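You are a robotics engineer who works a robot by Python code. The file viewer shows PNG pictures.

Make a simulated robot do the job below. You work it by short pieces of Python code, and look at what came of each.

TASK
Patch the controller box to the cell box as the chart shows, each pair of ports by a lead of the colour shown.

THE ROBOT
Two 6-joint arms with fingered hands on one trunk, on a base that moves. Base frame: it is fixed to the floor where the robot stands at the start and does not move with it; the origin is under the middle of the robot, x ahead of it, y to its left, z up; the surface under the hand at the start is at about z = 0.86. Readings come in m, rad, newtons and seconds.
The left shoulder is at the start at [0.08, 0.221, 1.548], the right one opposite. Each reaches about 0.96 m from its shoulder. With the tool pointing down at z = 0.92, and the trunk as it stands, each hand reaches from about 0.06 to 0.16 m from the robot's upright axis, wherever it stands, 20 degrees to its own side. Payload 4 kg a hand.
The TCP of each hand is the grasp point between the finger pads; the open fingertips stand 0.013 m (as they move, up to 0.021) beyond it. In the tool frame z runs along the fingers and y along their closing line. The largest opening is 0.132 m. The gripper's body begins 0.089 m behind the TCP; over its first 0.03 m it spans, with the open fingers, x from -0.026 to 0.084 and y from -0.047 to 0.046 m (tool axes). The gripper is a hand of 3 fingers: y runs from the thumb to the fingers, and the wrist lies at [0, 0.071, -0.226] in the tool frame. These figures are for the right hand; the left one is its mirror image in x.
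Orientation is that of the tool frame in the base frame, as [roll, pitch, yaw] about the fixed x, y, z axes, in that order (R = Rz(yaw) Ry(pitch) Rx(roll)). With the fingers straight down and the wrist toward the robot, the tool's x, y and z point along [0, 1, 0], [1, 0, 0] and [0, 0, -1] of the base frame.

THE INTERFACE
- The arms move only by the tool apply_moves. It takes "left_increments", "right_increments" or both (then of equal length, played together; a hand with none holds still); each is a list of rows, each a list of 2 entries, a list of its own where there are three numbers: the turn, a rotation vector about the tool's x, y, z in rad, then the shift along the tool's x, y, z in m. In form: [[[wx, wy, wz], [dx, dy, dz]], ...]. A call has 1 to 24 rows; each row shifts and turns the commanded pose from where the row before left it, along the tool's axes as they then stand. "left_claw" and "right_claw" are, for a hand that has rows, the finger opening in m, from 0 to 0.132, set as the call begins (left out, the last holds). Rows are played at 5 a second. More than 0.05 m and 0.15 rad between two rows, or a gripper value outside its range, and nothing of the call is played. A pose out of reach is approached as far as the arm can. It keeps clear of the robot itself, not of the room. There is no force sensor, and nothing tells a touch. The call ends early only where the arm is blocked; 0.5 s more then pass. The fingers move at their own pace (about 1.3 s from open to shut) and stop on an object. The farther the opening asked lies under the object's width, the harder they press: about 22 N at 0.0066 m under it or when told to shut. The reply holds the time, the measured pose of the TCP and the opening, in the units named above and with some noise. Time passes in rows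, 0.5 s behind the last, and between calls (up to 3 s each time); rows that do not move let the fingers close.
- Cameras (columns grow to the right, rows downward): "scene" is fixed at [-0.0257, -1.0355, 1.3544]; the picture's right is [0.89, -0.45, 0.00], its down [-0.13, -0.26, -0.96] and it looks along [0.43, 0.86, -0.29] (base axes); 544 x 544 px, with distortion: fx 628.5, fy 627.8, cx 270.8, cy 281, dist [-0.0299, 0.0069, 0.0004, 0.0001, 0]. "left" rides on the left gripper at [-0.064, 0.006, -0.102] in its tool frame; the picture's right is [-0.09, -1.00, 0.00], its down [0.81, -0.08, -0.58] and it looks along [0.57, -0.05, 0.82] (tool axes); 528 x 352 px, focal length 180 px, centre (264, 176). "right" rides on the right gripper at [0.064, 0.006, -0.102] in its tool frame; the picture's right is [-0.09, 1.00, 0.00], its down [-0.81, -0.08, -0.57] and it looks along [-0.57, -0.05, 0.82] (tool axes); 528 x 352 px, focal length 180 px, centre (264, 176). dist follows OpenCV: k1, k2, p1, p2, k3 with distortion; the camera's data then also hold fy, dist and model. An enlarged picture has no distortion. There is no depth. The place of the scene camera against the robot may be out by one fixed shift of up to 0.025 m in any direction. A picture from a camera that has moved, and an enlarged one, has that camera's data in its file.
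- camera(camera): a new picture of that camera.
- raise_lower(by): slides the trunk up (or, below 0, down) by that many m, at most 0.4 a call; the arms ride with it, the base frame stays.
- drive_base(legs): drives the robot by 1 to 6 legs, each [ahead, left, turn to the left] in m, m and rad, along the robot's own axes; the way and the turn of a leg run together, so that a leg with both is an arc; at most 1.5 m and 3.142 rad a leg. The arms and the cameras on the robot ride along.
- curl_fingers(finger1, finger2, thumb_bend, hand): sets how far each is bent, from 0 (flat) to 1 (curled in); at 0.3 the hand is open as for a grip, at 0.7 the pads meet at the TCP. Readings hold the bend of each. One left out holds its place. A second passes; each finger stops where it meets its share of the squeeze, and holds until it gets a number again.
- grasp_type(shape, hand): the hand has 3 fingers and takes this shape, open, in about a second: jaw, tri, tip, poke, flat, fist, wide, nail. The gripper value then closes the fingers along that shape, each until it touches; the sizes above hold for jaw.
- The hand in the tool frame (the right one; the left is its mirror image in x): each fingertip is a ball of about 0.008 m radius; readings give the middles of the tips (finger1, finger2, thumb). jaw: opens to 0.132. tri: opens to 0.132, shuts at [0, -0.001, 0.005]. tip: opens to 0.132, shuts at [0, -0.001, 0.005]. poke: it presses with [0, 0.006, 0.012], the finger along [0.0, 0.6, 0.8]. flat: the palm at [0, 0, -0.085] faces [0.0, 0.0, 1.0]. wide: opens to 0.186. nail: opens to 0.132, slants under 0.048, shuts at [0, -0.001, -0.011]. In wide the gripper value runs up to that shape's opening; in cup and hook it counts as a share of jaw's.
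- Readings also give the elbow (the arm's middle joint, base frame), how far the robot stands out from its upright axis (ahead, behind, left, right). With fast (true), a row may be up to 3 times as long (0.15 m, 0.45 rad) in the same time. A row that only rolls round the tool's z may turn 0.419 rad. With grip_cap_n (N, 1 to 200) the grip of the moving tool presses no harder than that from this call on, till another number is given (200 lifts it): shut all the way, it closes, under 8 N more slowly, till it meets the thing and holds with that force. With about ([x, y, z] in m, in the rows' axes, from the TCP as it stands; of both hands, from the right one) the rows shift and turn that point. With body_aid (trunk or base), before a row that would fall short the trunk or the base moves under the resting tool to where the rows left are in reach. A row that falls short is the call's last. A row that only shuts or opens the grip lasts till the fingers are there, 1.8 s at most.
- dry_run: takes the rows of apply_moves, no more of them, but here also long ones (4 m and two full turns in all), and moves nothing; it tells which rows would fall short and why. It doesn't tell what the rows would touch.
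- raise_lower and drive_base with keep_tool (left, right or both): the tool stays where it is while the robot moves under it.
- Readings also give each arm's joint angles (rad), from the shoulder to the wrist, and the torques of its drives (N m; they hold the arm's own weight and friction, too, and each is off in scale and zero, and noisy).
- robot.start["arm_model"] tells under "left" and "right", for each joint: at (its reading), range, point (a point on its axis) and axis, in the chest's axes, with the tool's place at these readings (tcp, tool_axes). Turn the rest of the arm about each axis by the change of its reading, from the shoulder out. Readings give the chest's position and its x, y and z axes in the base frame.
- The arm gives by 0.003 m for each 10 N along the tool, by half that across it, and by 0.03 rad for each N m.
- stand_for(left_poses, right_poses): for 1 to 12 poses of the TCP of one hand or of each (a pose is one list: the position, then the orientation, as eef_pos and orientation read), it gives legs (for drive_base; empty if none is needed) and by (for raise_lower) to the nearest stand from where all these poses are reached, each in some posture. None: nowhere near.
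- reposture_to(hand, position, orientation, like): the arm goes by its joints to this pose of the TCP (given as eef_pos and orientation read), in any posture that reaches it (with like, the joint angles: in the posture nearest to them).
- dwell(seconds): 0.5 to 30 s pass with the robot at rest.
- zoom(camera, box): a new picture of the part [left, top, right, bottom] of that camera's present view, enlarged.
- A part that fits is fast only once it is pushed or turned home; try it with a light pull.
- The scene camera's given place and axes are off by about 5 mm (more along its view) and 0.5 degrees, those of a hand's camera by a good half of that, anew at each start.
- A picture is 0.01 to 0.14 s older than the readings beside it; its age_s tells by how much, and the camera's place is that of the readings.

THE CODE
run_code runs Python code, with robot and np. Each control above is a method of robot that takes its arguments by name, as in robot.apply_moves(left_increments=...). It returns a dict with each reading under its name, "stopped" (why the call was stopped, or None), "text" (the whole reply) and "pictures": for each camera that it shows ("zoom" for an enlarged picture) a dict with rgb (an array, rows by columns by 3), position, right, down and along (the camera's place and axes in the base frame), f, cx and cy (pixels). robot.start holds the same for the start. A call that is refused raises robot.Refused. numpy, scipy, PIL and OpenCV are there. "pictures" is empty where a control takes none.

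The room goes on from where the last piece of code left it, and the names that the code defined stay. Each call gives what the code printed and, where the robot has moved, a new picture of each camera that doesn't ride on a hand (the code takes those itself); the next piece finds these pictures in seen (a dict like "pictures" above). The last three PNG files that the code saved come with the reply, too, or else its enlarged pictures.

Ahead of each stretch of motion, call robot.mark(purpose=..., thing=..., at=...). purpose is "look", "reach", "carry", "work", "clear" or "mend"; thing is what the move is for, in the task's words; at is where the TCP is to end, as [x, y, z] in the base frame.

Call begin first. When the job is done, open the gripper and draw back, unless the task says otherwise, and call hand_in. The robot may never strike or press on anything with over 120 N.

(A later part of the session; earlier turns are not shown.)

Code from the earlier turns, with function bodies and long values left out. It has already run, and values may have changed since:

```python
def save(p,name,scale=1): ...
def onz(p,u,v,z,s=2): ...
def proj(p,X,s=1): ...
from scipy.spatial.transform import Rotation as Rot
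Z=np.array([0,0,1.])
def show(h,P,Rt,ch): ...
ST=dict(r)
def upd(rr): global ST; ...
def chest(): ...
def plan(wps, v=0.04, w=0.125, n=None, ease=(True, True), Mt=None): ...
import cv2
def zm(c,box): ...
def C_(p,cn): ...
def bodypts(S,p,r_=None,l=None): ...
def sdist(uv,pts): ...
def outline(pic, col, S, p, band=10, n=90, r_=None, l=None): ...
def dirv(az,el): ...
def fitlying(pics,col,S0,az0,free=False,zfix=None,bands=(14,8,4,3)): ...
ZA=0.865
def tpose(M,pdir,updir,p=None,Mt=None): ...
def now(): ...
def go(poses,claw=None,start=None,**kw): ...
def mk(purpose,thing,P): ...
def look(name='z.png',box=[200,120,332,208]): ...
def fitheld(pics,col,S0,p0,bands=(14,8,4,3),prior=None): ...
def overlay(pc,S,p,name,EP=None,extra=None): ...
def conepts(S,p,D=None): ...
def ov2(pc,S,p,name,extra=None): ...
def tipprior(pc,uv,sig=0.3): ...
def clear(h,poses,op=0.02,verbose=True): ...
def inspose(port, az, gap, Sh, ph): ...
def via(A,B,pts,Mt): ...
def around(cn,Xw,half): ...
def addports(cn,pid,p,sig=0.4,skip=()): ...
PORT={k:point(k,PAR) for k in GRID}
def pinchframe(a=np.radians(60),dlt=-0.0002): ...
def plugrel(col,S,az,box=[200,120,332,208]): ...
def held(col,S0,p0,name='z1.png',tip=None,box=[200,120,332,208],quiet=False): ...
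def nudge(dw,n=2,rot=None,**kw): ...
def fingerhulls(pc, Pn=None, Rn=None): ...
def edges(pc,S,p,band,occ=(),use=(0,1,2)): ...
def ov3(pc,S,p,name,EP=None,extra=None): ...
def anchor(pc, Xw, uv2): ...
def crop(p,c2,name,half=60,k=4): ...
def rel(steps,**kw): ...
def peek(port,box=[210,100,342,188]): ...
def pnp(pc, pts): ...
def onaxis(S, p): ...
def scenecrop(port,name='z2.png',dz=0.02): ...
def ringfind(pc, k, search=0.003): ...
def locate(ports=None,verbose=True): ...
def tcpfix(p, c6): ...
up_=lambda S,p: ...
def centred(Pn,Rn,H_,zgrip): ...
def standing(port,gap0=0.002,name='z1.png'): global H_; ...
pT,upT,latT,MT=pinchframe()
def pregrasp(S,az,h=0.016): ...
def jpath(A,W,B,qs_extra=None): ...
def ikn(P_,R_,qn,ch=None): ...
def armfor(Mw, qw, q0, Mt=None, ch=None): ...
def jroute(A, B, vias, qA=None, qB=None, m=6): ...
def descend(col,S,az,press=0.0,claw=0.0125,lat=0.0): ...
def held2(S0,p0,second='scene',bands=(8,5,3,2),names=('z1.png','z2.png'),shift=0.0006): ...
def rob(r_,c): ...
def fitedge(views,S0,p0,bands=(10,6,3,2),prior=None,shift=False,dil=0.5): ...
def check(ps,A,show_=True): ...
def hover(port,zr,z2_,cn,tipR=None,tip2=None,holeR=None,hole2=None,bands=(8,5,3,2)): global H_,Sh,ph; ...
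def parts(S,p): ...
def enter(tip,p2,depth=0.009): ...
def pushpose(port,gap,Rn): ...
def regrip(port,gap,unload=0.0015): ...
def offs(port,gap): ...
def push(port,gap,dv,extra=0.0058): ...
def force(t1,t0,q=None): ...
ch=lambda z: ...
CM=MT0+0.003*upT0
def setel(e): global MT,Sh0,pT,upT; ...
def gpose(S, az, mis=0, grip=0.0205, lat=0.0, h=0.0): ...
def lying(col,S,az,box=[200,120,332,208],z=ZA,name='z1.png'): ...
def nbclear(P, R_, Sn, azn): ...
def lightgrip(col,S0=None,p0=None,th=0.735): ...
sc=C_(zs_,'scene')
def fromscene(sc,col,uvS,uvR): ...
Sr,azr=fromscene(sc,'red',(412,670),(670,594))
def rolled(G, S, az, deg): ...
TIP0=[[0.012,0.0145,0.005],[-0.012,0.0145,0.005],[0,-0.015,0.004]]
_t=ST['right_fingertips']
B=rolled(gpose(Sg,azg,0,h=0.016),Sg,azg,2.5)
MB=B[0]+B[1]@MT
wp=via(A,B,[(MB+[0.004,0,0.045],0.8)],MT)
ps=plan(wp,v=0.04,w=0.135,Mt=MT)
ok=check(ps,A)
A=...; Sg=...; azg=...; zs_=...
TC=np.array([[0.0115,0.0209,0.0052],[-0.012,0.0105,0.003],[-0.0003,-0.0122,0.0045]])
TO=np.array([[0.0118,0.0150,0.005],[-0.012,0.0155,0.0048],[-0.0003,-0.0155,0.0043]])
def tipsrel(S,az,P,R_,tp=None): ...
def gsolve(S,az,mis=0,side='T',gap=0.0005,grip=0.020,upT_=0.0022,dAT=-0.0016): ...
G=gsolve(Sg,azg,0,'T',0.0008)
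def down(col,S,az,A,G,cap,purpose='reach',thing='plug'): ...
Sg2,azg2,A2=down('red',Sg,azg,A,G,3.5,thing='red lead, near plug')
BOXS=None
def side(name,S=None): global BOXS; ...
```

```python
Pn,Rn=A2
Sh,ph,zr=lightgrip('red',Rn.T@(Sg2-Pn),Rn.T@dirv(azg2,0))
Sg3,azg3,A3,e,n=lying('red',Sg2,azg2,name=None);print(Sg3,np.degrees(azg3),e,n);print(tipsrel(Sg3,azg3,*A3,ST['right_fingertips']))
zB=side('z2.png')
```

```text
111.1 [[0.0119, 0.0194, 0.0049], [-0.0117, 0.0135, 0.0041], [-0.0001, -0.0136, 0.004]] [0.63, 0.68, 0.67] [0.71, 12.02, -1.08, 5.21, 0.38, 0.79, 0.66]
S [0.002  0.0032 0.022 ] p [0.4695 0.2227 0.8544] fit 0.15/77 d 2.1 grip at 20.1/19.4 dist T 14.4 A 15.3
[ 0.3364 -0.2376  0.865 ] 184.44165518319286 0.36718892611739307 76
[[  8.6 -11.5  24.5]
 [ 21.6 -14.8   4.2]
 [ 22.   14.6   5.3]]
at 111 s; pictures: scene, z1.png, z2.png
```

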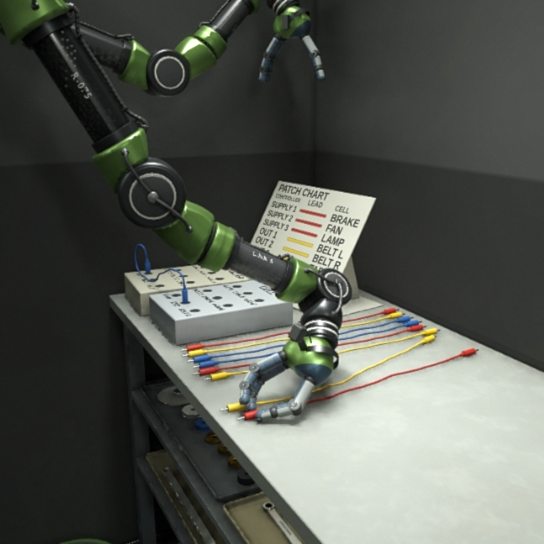

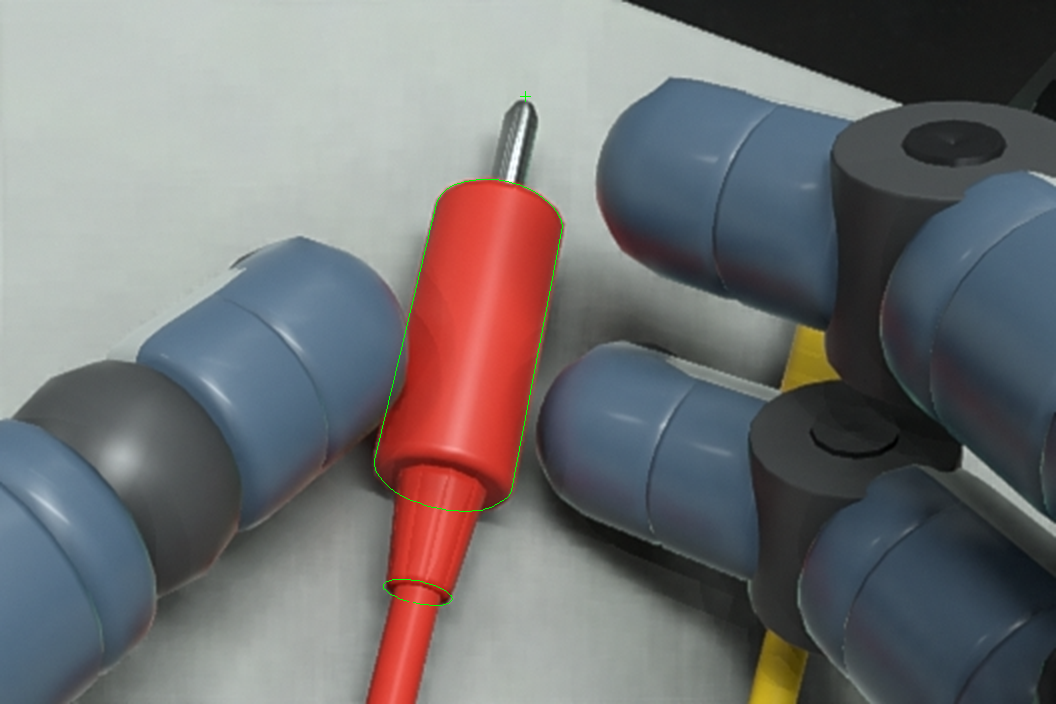

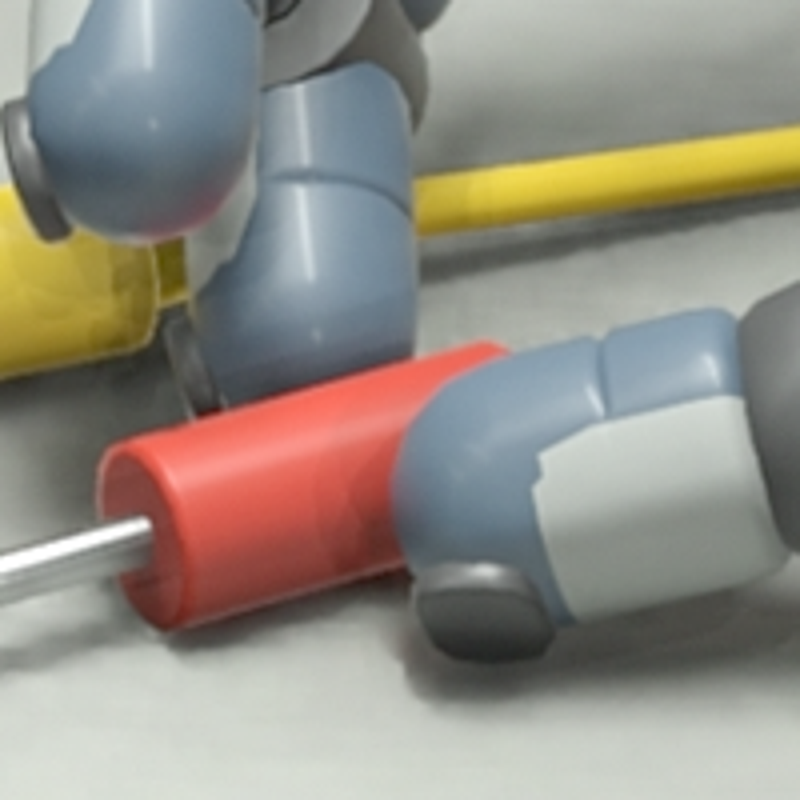

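```python
def settle(S,az,A,roll=1.5,dz=0.0012,n=4):
    D=Rot.from_rotvec(dirv(az,0)*np.radians(roll)).as_matrix();c=A[0]+A[1]@TC[2]
    G=(c+D@(A[0]-c)-Z*dz,D@A[1]);go([G]*n,start=A)
t0=ST['right_joint torques']
settle(Sg3,azg3,A3);print(ST['right_fingertips'],ST['right_bend'],force(ST['right_joint torques'],t0))
Sh,ph,zr=held('red',Sh,ph)
Sg3,azg3,A3,e,n=lying('red',Sg2,azg2,name=None);print(Sg3,np.degrees(azg3),e,n);print(tipsrel(Sg3,azg3,*A3,ST['right_fingertips']))
zC=side('z2.png')
```

```text
t 112.0 err [1.0339 0.7848 1.8196] mm [0.0075 0.0027 0.0034] w 0.0224 cz 1.5401
[[0.0119, 0.0208, 0.0054], [-0.0117, 0.0135, 0.0041], [-0.0001, -0.0136, 0.004]] [0.62, 0.67, 0.67] [ 1.2677  0.7994 -4.2154]
S [0.0021 0.0038 0.022 ] p [0.4621 0.2221 0.8586] fit 0.13/81 d 1.6 grip at 20.3/19.6 dist T 14.8 A 14.9
[ 0.3375 -0.2364  0.865 ] 184.50128788313583 0.6071724988618317 76
[[  8.3 -12.8  24.4]
 [ 22.  -14.4   3.9]
 [ 22.5  15.    5.6]]
at 112 s; pictures: scene, z1.png, z2.png
```

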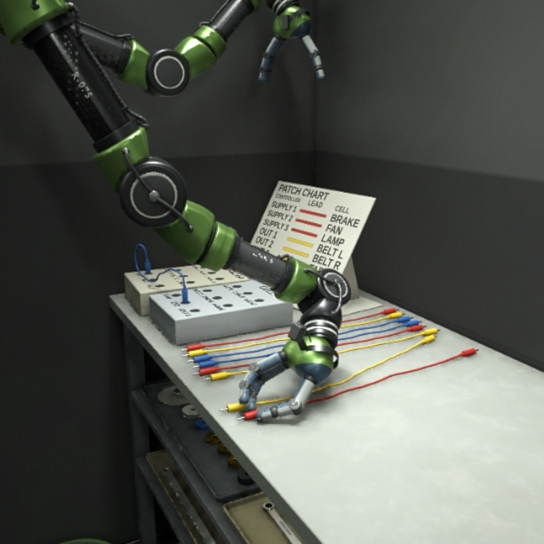

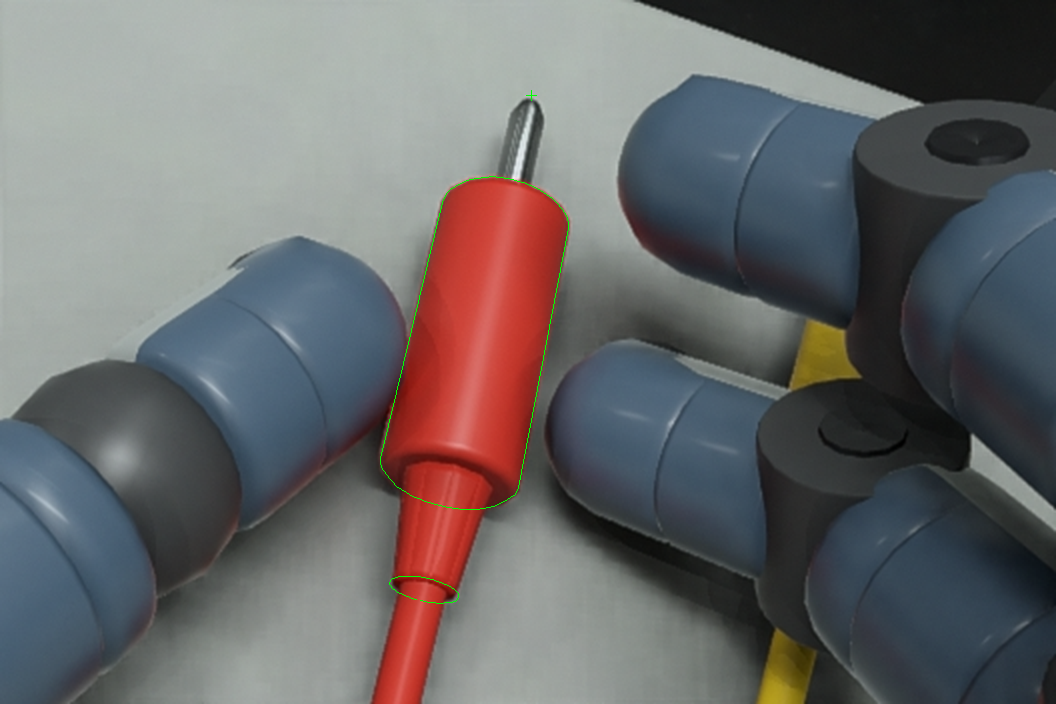

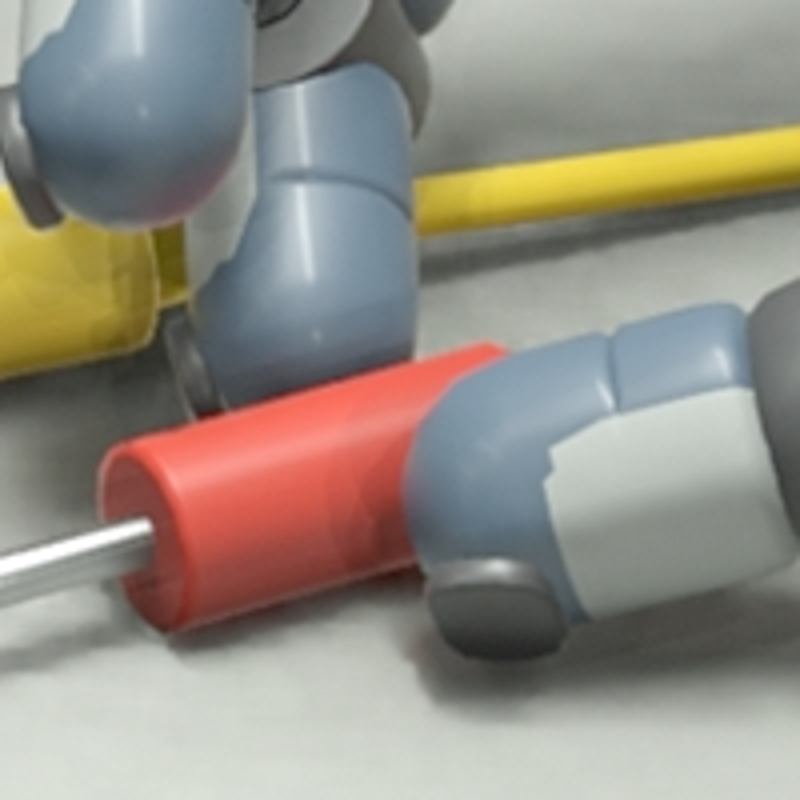

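```python
t0=ST['right_joint torques']
D=Rot.from_rotvec(dirv(azg3,0)*np.radians(-1.5)).as_matrix();c=A3[0]+A3[1]@TC[2]
go([(c+D@(A3[0]-c)+Z*0.0024,D@A3[1])],start=A3,grip_cap_n=4);print(ST['right_fingertips'],ST['right_bend'],force(ST['right_joint torques'],t0))
Sh,ph,zr=lightgrip('red',Sh,ph)
Sg3,azg3,A3,e,n=lying('red',Sg2,azg2,name=None);print(Sg3,np.degrees(azg3),e,n);print(tipsrel(Sg3,azg3,*A3,ST['right_fingertips']))
zD=side('z2.png')
```

```text
t 113.0 err [-1.3003 -0.0851 -2.4089] mm [-0.0018 -0.0011  0.0027] w 0.0223 cz 1.5391
[[0.0119, 0.0208, 0.0054], [-0.0117, 0.0135, 0.0041], [-0.0001, -0.0136, 0.004]] [0.62, 0.67, 0.67] [-3.5726 -2.352  10.3647]
114.1 [[0.0119, 0.0208, 0.0054], [-0.0123, 0.0119, 0.0042], [-0.0001, -0.0103, 0.0025]] [0.62, 0.68, 0.69] [1.37, 12.38, -1.28, 5.71, -0.51, -0.17, 0.05]
S [0.0011 0.0053 0.0212] p [0.4596 0.2249 0.8592] fit 0.27/61 d 1.7 grip at 20.1/19.3 dist T 13.7 A 11.9
[ 0.3391 -0.2352  0.865 ] 185.0926325477463 0.31823256579758663 58
[[  6.3 -10.6  23.1]
 [ 20.6 -11.4   1.6]
 [ 21.   13.7   5.4]]
at 114 s; pictures: scene, z1.png, z2.png
```

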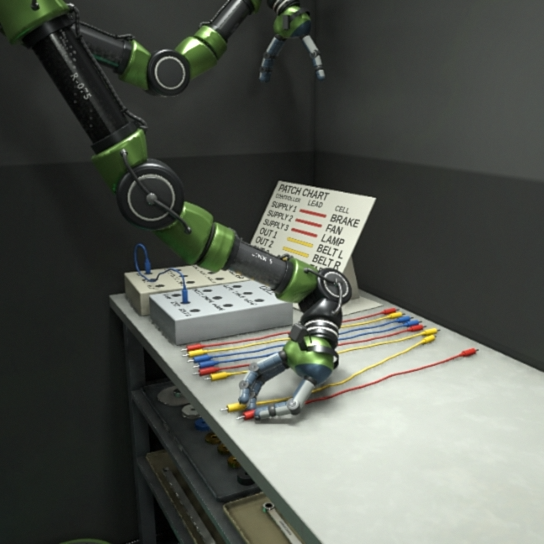

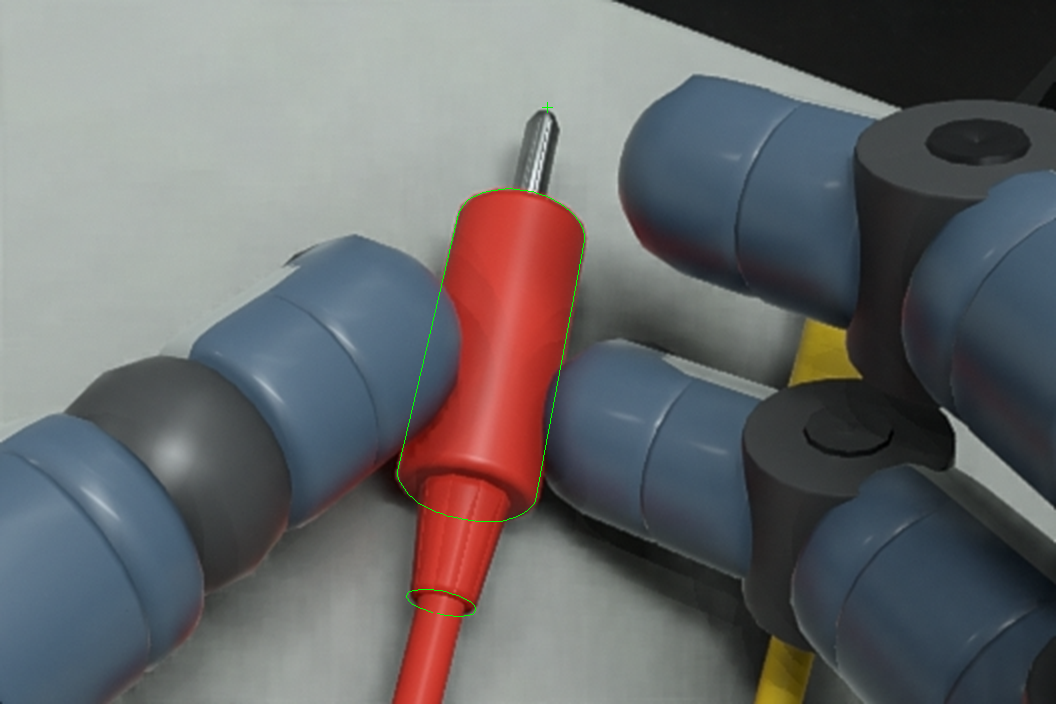

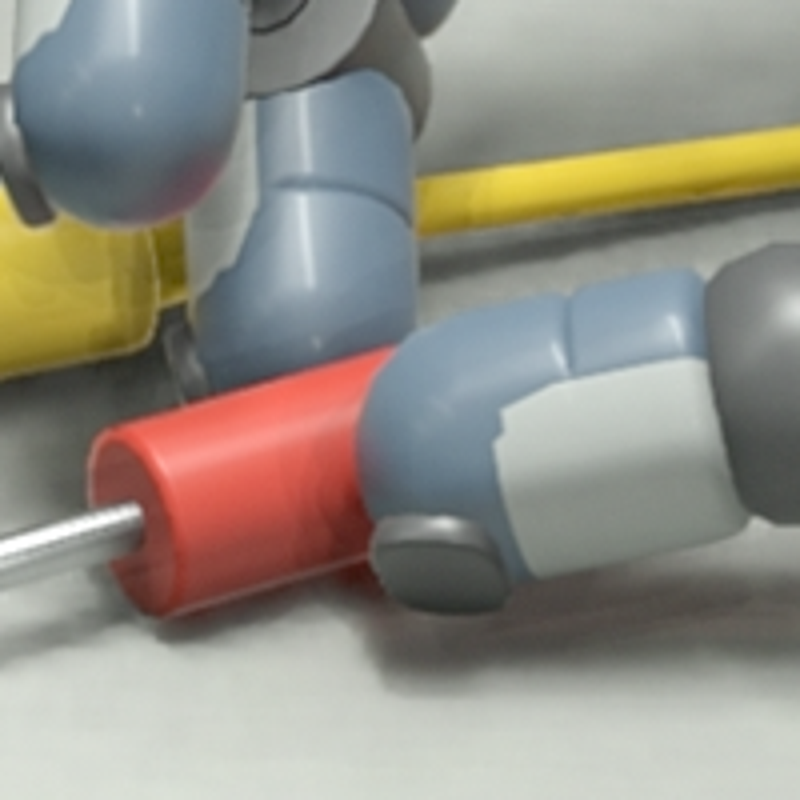

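```python
def track2(z0,z1_,boxes):
    g=lambda z:cv2.resize(z['rgb'].astype(np.float32),None,fx=2,fy=2,interpolation=cv2.INTER_CUBIC)
    nr=lambda a:a/(a.sum(2,keepdims=True)+30)
    a,b=nr(g(z0)),nr(g(z1_));out=[]
    for x0,y0,x1,y1 in boxes:
        m=30;r_=cv2.matchTemplate(b[y0-m:y1+m,x0-m:x1+m],a[y0:y1,x0:x1],cv2.TM_CCOEFF_NORMED);j,i=np.unravel_index(r_.argmax(),r_.shape);out.append((int(i-m),int(j-m),round(float(r_.max()),2)))
    return out
t0=ST['right_joint torques']
D=Rot.from_rotvec(dirv(azg3,0)*np.radians(-4.5)).as_matrix();c=A3[0]+A3[1]@TC[1]
G=(c+D@(A3[0]-c)-Z*0.002,D@A3[1])
go([G,G],start=A3);print(ST['right_fingertips'],ST['right_bend'],force(ST['right_joint torques'],t0))
zE=side('z3.png');Sh,ph,z0=held('red',Sh,ph,name=None)
U=(G[0]+Z*0.013,G[1]);mk('carry','red lead, first plug to LAMP',U[0])
go([(G[0]+Z*0.006,G[1]),U],start=G);z1_=zm('right',[200,120,332,208]);zF=side('z2.png');T1=ST['right_fingertips']
upd(robot.dwell(seconds=1.5));z2_=zm('right',[200,120,332,208]);zG=side('z1.png');print(T1,ST['right_fingertips'])
bx=[(440,160,600,260),(380,440,550,540),(300,220,440,330),(570,320,700,520)]
print(track2(z0,z1_,bx),track2(z1_,z2_,bx));held('red',Sh,ph,name=None);
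```

```text
t 115.0 err [-1.1644 -0.3275  4.3659] mm [-0.0039  0.0049  0.0023] w 0.0178 cz 1.5393
[[0.0119, 0.0208, 0.0054], [-0.0121, 0.0136, 0.0035], [-0.0003, -0.009, 0.0021]] [0.62, 0.68, 0.69] [ 1.8836  1.9055 -4.8683]
S [0.0015 0.006  0.0211] p [0.4661 0.2391 0.8518] fit 0.27/64 d 2.3 grip at 20.6/19.5 dist T 12.8 A 13.1
t 116.1 err [-1.6644  1.5725  1.3659] mm [-0.0024  0.0036  0.0033] w 0.0178 cz 1.5392
[[0.0119, 0.0208, 0.0054], [-0.0121, 0.0136, 0.0035], [-0.0003, -0.009, 0.0021]] [[0.0119, 0.0208, 0.0054], [-0.0121, 0.0136, 0.0035], [-0.0003, -0.009, 0.0021]]
[(-3, 4, 1.0), (-1, 6, 0.96), (0, 0, 1.0), (-1, 0, 0.92)] [(0, 0, 1.0), (0, 0, 0.99), (0, 0, 1.0), (0, 0, 0.99)]
S [0.0013 0.0057 0.0208] p [0.4692 0.2339 0.8516] fit 0.33/67 d 2.4 grip at 20.1/19.1 dist T 12.8 A 13.1
at 118 s; pictures: scene, z3.png, z2.png, z1.png
```

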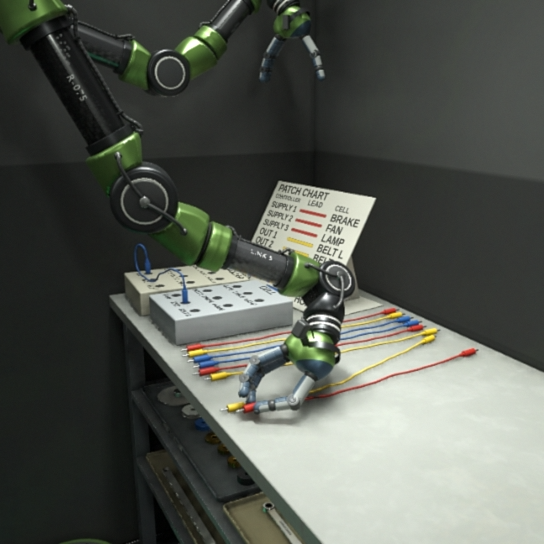

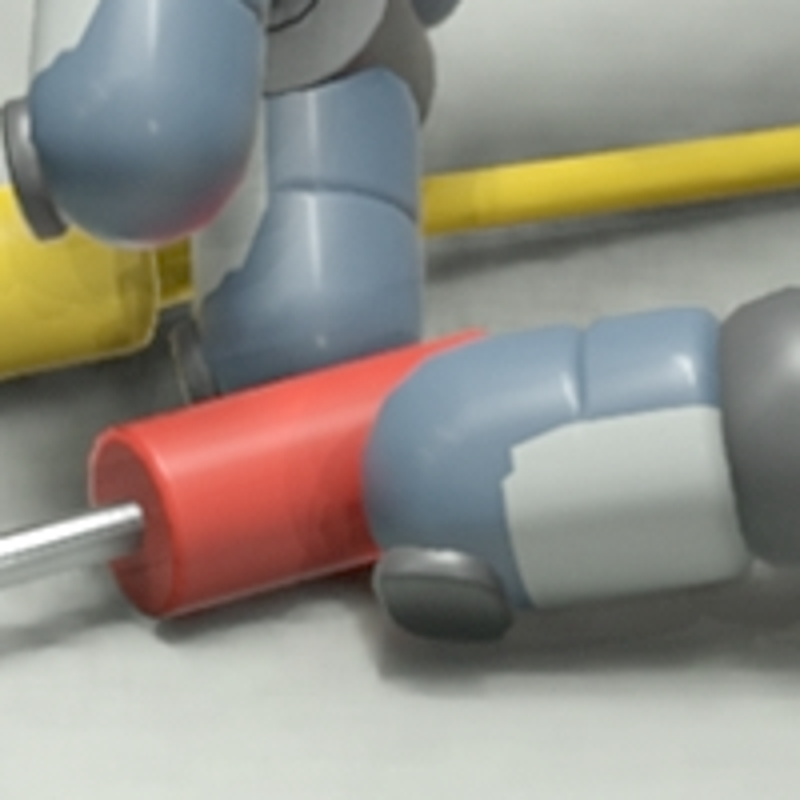

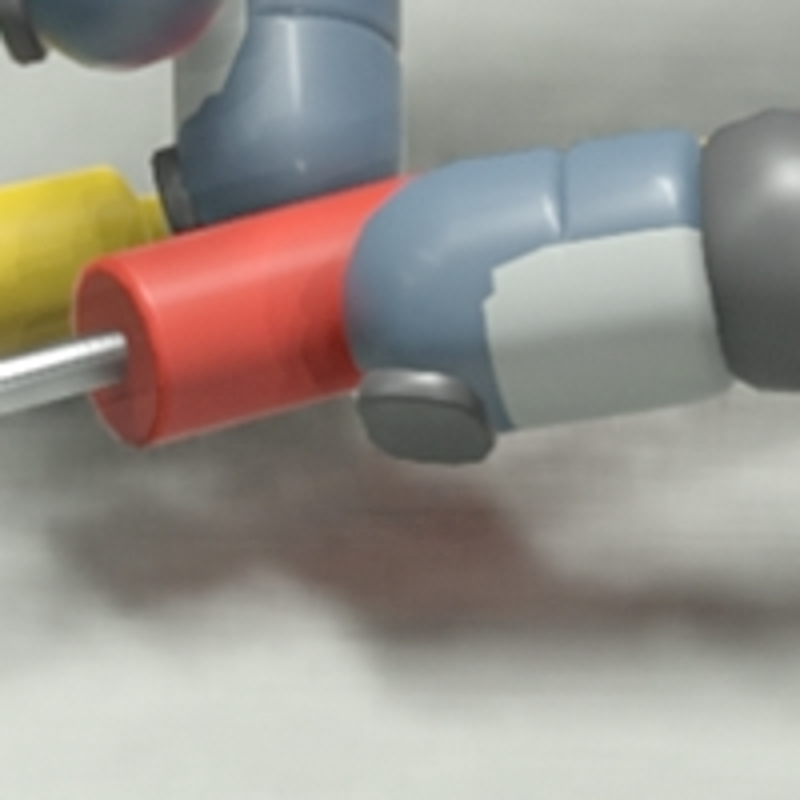

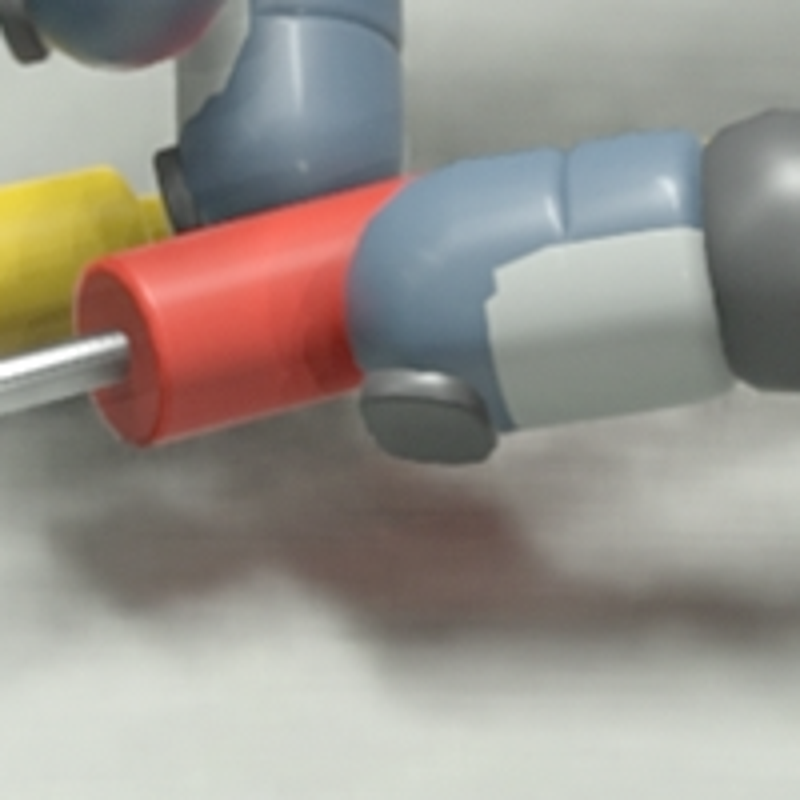

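```python
Sh,ph,zr=held('red',Sh,ph,name=None,quiet=True)
A=now();port='LAMP';B=inspose(port,-160,0.015,Sh,ph)
wp=via(A,B,[((0.340,-0.238,0.925),0.12),((0.335,-0.21,0.995),0.38),((0.43,-0.055,1.035),0.72),((0.527,0.085,1.005),0.96)],MT)
ps=plan(wp,v=0.035,w=0.125,Mt=MT);ok=check(ps,A)
def look(port,second='scene'):
    global zr,z2_
    zr=zm('right',[200,100,332,188]);z2_=around(second,PORT[port]+[0,0,0.03],45.5 if second=='scene' else 44)
    save(zr,'z1.png',2);c=proj(C_(z2_,second),PORT[port]+[0,0,0.025],2);o=crop(z2_,c,'z2.png',160,3);print('crop origin',o)
if ok:
    mk('carry','red lead, first plug to LAMP',B[0]);go(ps,start=A);print(ST['right_fingertips']);look(port)
```

```text
right 20 rows; far: [] min margin 0.26 max step 0.27 end q [-0.57 -0.07  0.    1.69 -0.95 -1.12 -1.35]
right clear {'table': (0.02, 0, 2), 'back': (0.329, 0, 10), 'left': (0.316, 19, 10), 'cell': (0.025, 19, 0), 'ctrl': (0.146, 19, 1), 'chart': (0.149, 19, 2)}
every row is in reach
t 122.4 err [-0.6559 -0.3064 -0.5658] mm [-0.0002  0.0054  0.0008] w 0.0167 cz 1.5399
[[0.0119, 0.0208, 0.0054], [-0.0112, 0.0101, 0.0033], [-0.0002, -0.0077, 0.0017]]
crop origin (384, 410)
at 122 s; pictures: scene, z1.png, z2.png
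```

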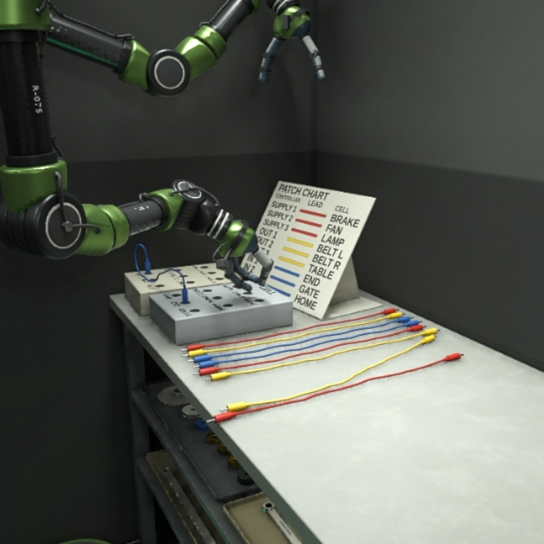

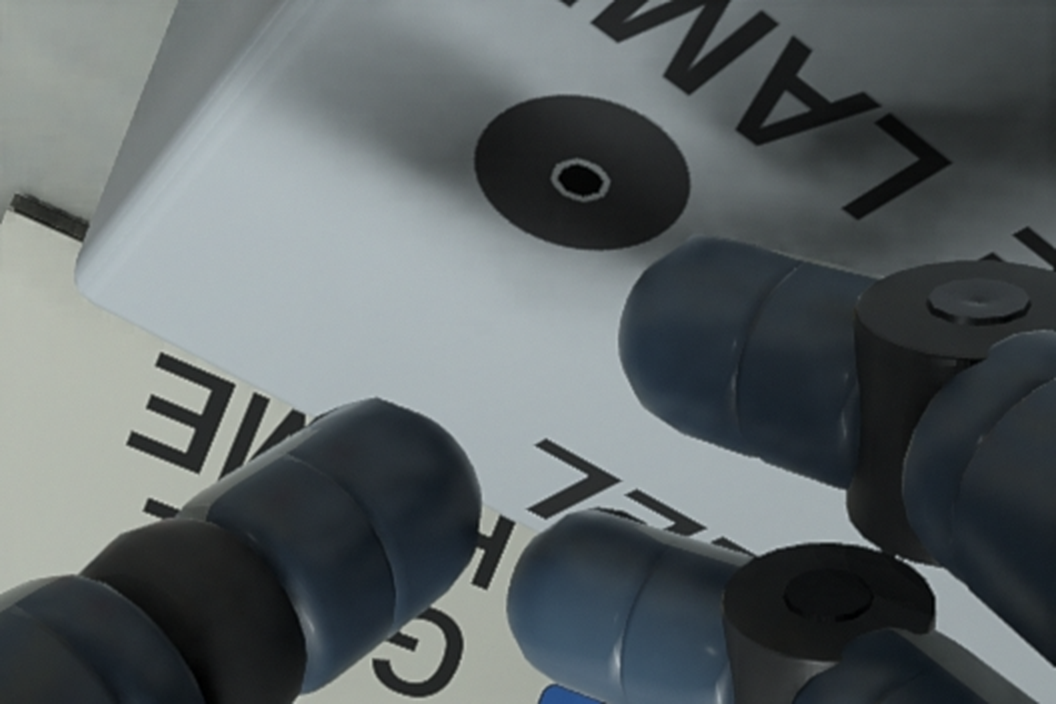

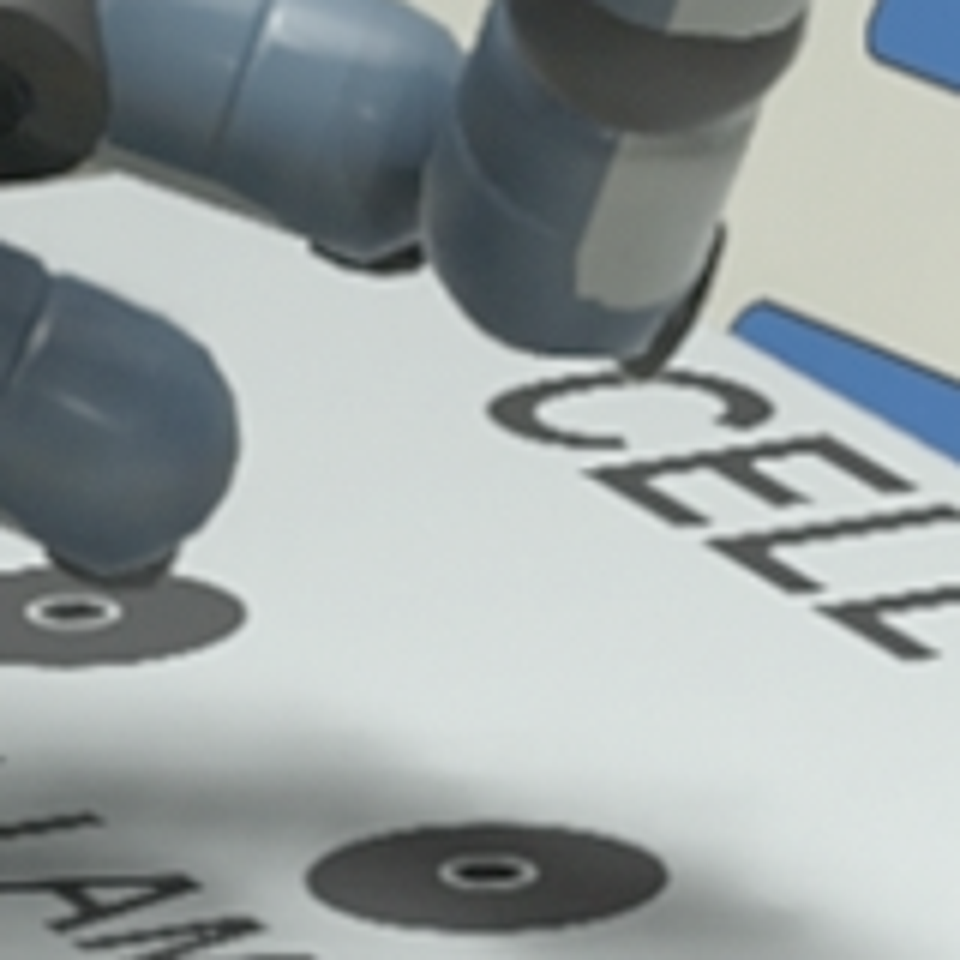

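```python
zs_=around('scene',[0.345,-0.205,0.865],45.5);sc=C_(zs_,'scene');save(zs_,'z2.png',2)
zs2=around('scene',[0.80,-0.16,0.865],60);sc2=C_(zs2,'scene');save(zs2,'z3.png',2)
zl=around('left',[0.48,-0.15,0.865],100);save(zl,'z1.png',2)
```

```text
at 122 s; pictures: z2.png, z3.png, z1.png
```

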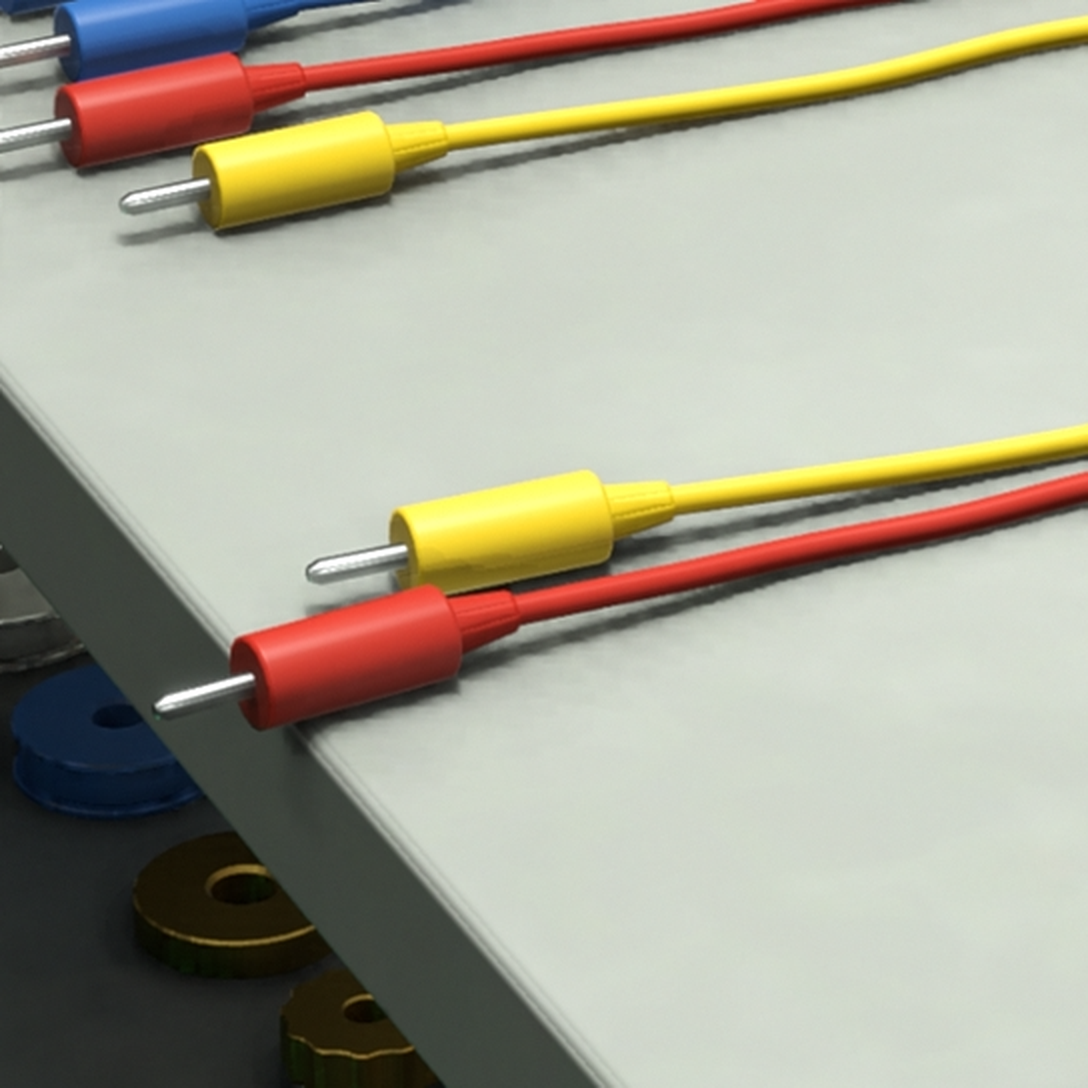

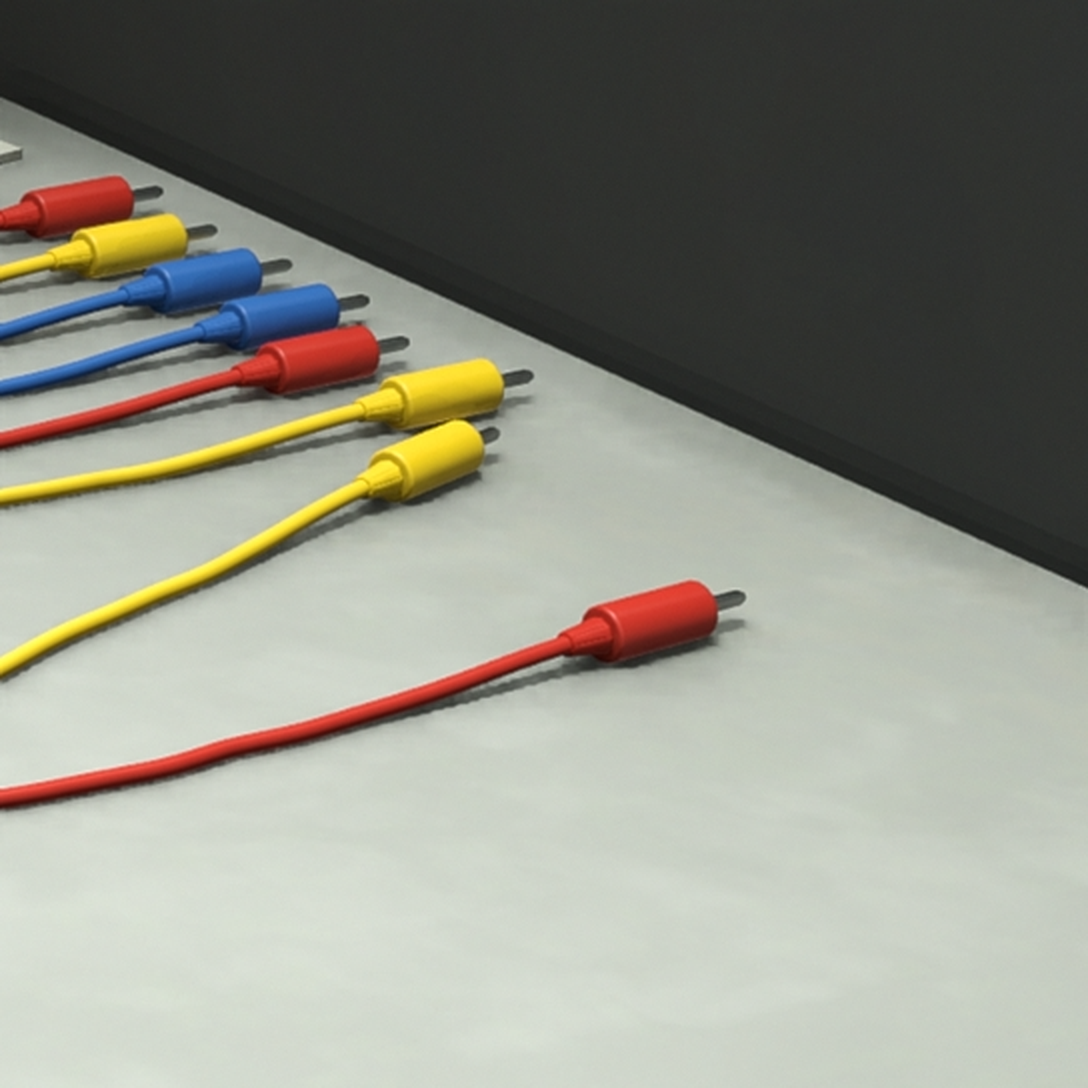

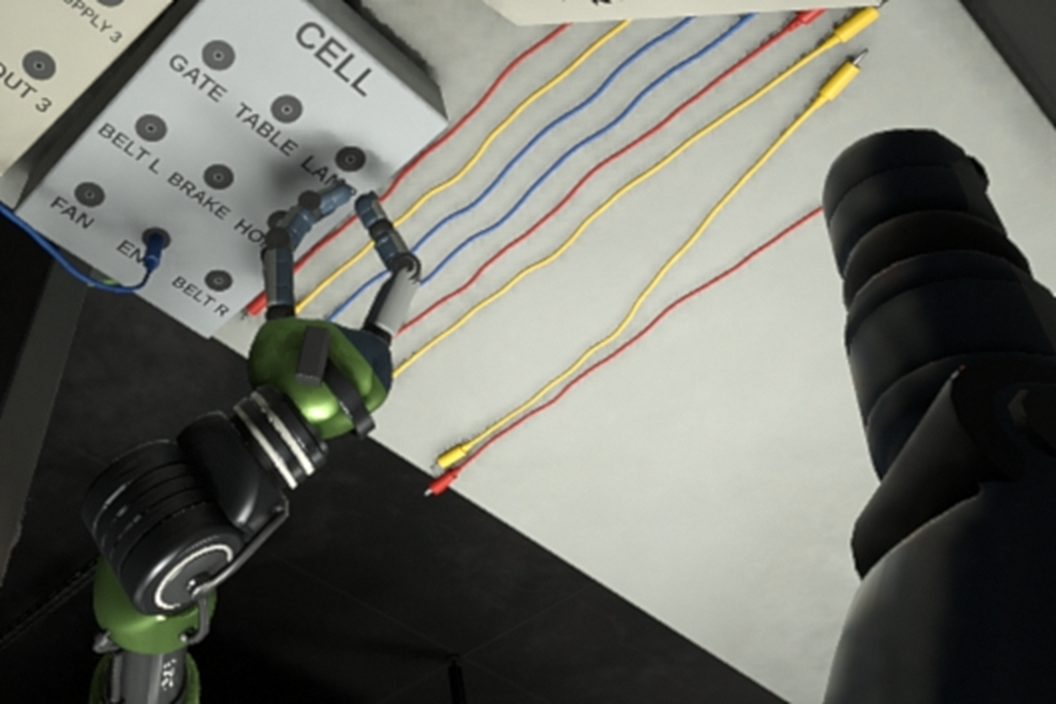

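```python
Sg,azg=fromscene(sc,'red',(252,688),(520,605));azg%=2*np.pi
Sy,azy=fromscene(sc,'yellow',(407,555),(672,497))
Sr8f,azr8f=fromscene(sc2,'red',(712,603),(567,642));Sy6f,azy6f=fromscene(sc2,'yellow',(478,440),(365,486))
def gsolve(S,az,mis=0,side='T',gap=0.0005,grip=0.021,upT_=0.0030,dAT=-0.0005):
    G=gpose(S,az,mis);p=dirv(az,0);left=np.cross(Z,p)
    v=G[1]@(TC[1]-TC[2]);deg=np.degrees((v[2]-dAT)/np.hypot(v[0],v[1]))
    P,R_=rolled(G,S,az+np.radians(mis),deg);t=tipsrel(S,az,P,R_)/1e3
    dl={'T':0.0147+gap-t[2,1],'A':-(0.0133+gap)-t[1,1],'C':(0.0014-t[1,1]-t[2,1])/2}[side]
    return P+left*dl+p*((t[1,0]+t[2,0])/2-grip)+Z*(upT_-t[2,2]),R_
def nbclear(P,R_,Sn,azn,tp=None):
    tp=np.array(TO if tp is None else tp);p=dirv(azn,0);out=[]
    for t,chain,r_ in[(tp[1],[(0,0,0),(0,0.0141,-0.0125),(0,0.030,-0.043)],0.0077),(tp[2],[(0,0,0),(0,-0.0158,-0.0145),(0,-0.036,-0.043)],0.0092)]:
        c=np.array(chain);pts=np.vstack([t+c[i]+np.outer(np.linspace(0,1,20),c[i+1]-c[i]) for i in(0,1)])@R_.T+P-Sn
        ax=-pts@p;rad=np.linalg.norm(pts+np.outer(ax,p),axis=1);g=[]
        for a0,a1,rr in[(-0.014,0,0.0017),(0,0.0282,0.006),(0.0282,0.038,0.0036),(0.038,0.12,0.002)]:
            da=np.maximum(np.maximum(a0-ax,ax-a1),0);g.append((np.hypot(np.maximum(rad-rr,0),da)-r_).min())
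        out.append(float(round(min(g)*1e3,1)))
    return out
for mis in(0,-10): print(mis,nbclear(*gsolve(Sg,azg,mis),Sy,azy),show('right',*gsolve(Sg,azg,mis),chest()).split('|')[0])
A=now();G=gsolve(Sg,azg,0);B=(G[0]+Z*0.016,G[1]);MB=B[0]+B[1]@MT
wp=via(A,B,[((0.52,0.08,1.0),0.08),((0.40,-0.13,0.99),0.5),(MB+[0.006,0.004,0.04],0.88)],MT)
ps=plan(wp,v=0.04,w=0.135,Mt=MT);ok=check(ps,A)
```

```text
red [ 0.295  -0.2232] -176.06547593819326 fit 0.18/77
yellow [ 0.3265 -0.1996] 175.27761882537868 fit 0.58/69
red [ 0.8046 -0.204 ] 3.1771283598988145 fit 0.13/84
yellow [ 0.8233 -0.1078] 14.328108168013927 fit 0.37/68
0 [-2.6, 23.2] [ 0.23  0.22  0.95 -0.8  -1.62 -2.49] m=0.38 
-10 [-2.7, 24.2] [ 0.3   0.29  0.86 -0.75 -1.67 -2.4 ] m=0.33 
right 16 rows; far: [] min margin 0.31 max step 0.21 end q [ 0.23  0.19  0.    1.04 -0.81 -1.67 -2.53]
right clear {'table': (0.016, 15, 2), 'back': (0.351, 0, 2), 'left': (0.325, 0, 10), 'cell': (0.033, 0, 0), 'ctrl': (0.158, 0, 1), 'chart': (0.157, 0, 2)}
every row is in reach
at 122 s; pictures: scene, 585_zoom.png
```

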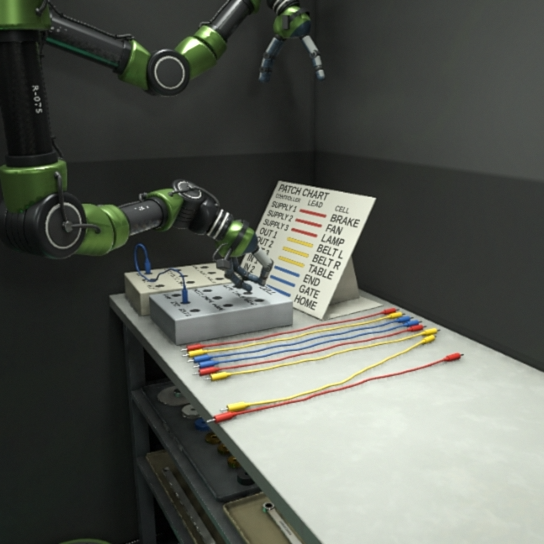

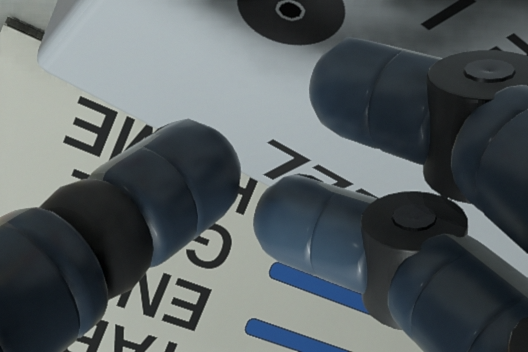

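```python
for g in(0.021,0.018,0.015):
    print(g,[(mis,nbclear(*gsolve(Sg,azg,mis,'A',0.0004,grip=g),Sy,azy)[0]) for mis in(-10,0,10,20)])
```

```text
0.021 [(-10, -1.2), (0, -0.1), (10, 0.1), (20, 0.8)]
0.018 [(-10, 0.2), (0, 0.2), (10, 0.7), (20, 2.5)]
0.015 [(-10, 0.5), (0, 0.7), (10, 2.2), (20, 4.6)]
at 122 s; pictures: none, as the robot has not moved
```

```python
def setopen(w):
    global TO
    y=0.00875+w/2;TO=np.array([[0.0118,y-0.0005,0.005],[-0.012,y,0.0048],[-0.0003,-y,0.0043]])
setopen(0.0122)
mk('mend','red lead, near plug',B[0]);go(ps,claw=0.0122,start=A,grip_cap_n=12)
Sg,azg,A,e,n=lying('red',Sg,azg);print(Sg,np.degrees(azg),e,n,ST['right_fingertips']);print(tipsrel(Sg,azg,*A))
G=gsolve(Sg,azg,0,'A',0.0005,grip=0.020,upT_=0.0033);print(tipsrel(Sg,azg,*G),tipsrel(Sg,azg,*G,TC))
if e<0.8 and n>50:
    Sg2,azg2,A2=down('red',Sg,azg,A,G,12,purpose='mend',thing='red lead, near plug')
    zA=side('z2.png',Sg+[0.02,0,0.006])
```

```text
t 126.3 err [-1.5498  1.0155 -0.6202] mm [-0.0041  0.0013  0.001 ] w 0.0111 cz 1.5397
[ 0.2932 -0.2219  0.865 ] 183.47806842670258 0.279684046442668 66 [[0.0124, 0.014, 0.0056], [-0.0117, 0.0136, 0.0041], [-0.0002, -0.0151, 0.0041]]
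[[ 10.6  -6.8  38.8]
 [ 21.7 -17.   20.4]
 [ 23.4  14.8  19.6]]
[[  8.1  -3.5  22.6]
 [ 19.3 -13.8   4.2]
 [ 20.7  18.1   3.3]] [[ 6.7 -9.6 24.5]
 [21.8 -9.8  3.6]
 [20.  15.7  4.1]]
t 127.3 err [-0.0632 -0.9025  1.6798] mm [-0.0051  0.0032 -0.0018] w 0.011 cz 1.5398
[ 0.2945 -0.2229  0.865 ] 184.2034515165053 fit 0.59/74 [[7.1, -4.0, 21.9], [18.4, -14.0, 3.5], [19.4, 17.9, 2.7]] [ 0.585   1.0914 -3.6569]
at 127 s; pictures: scene, z1.png, z2.png
```

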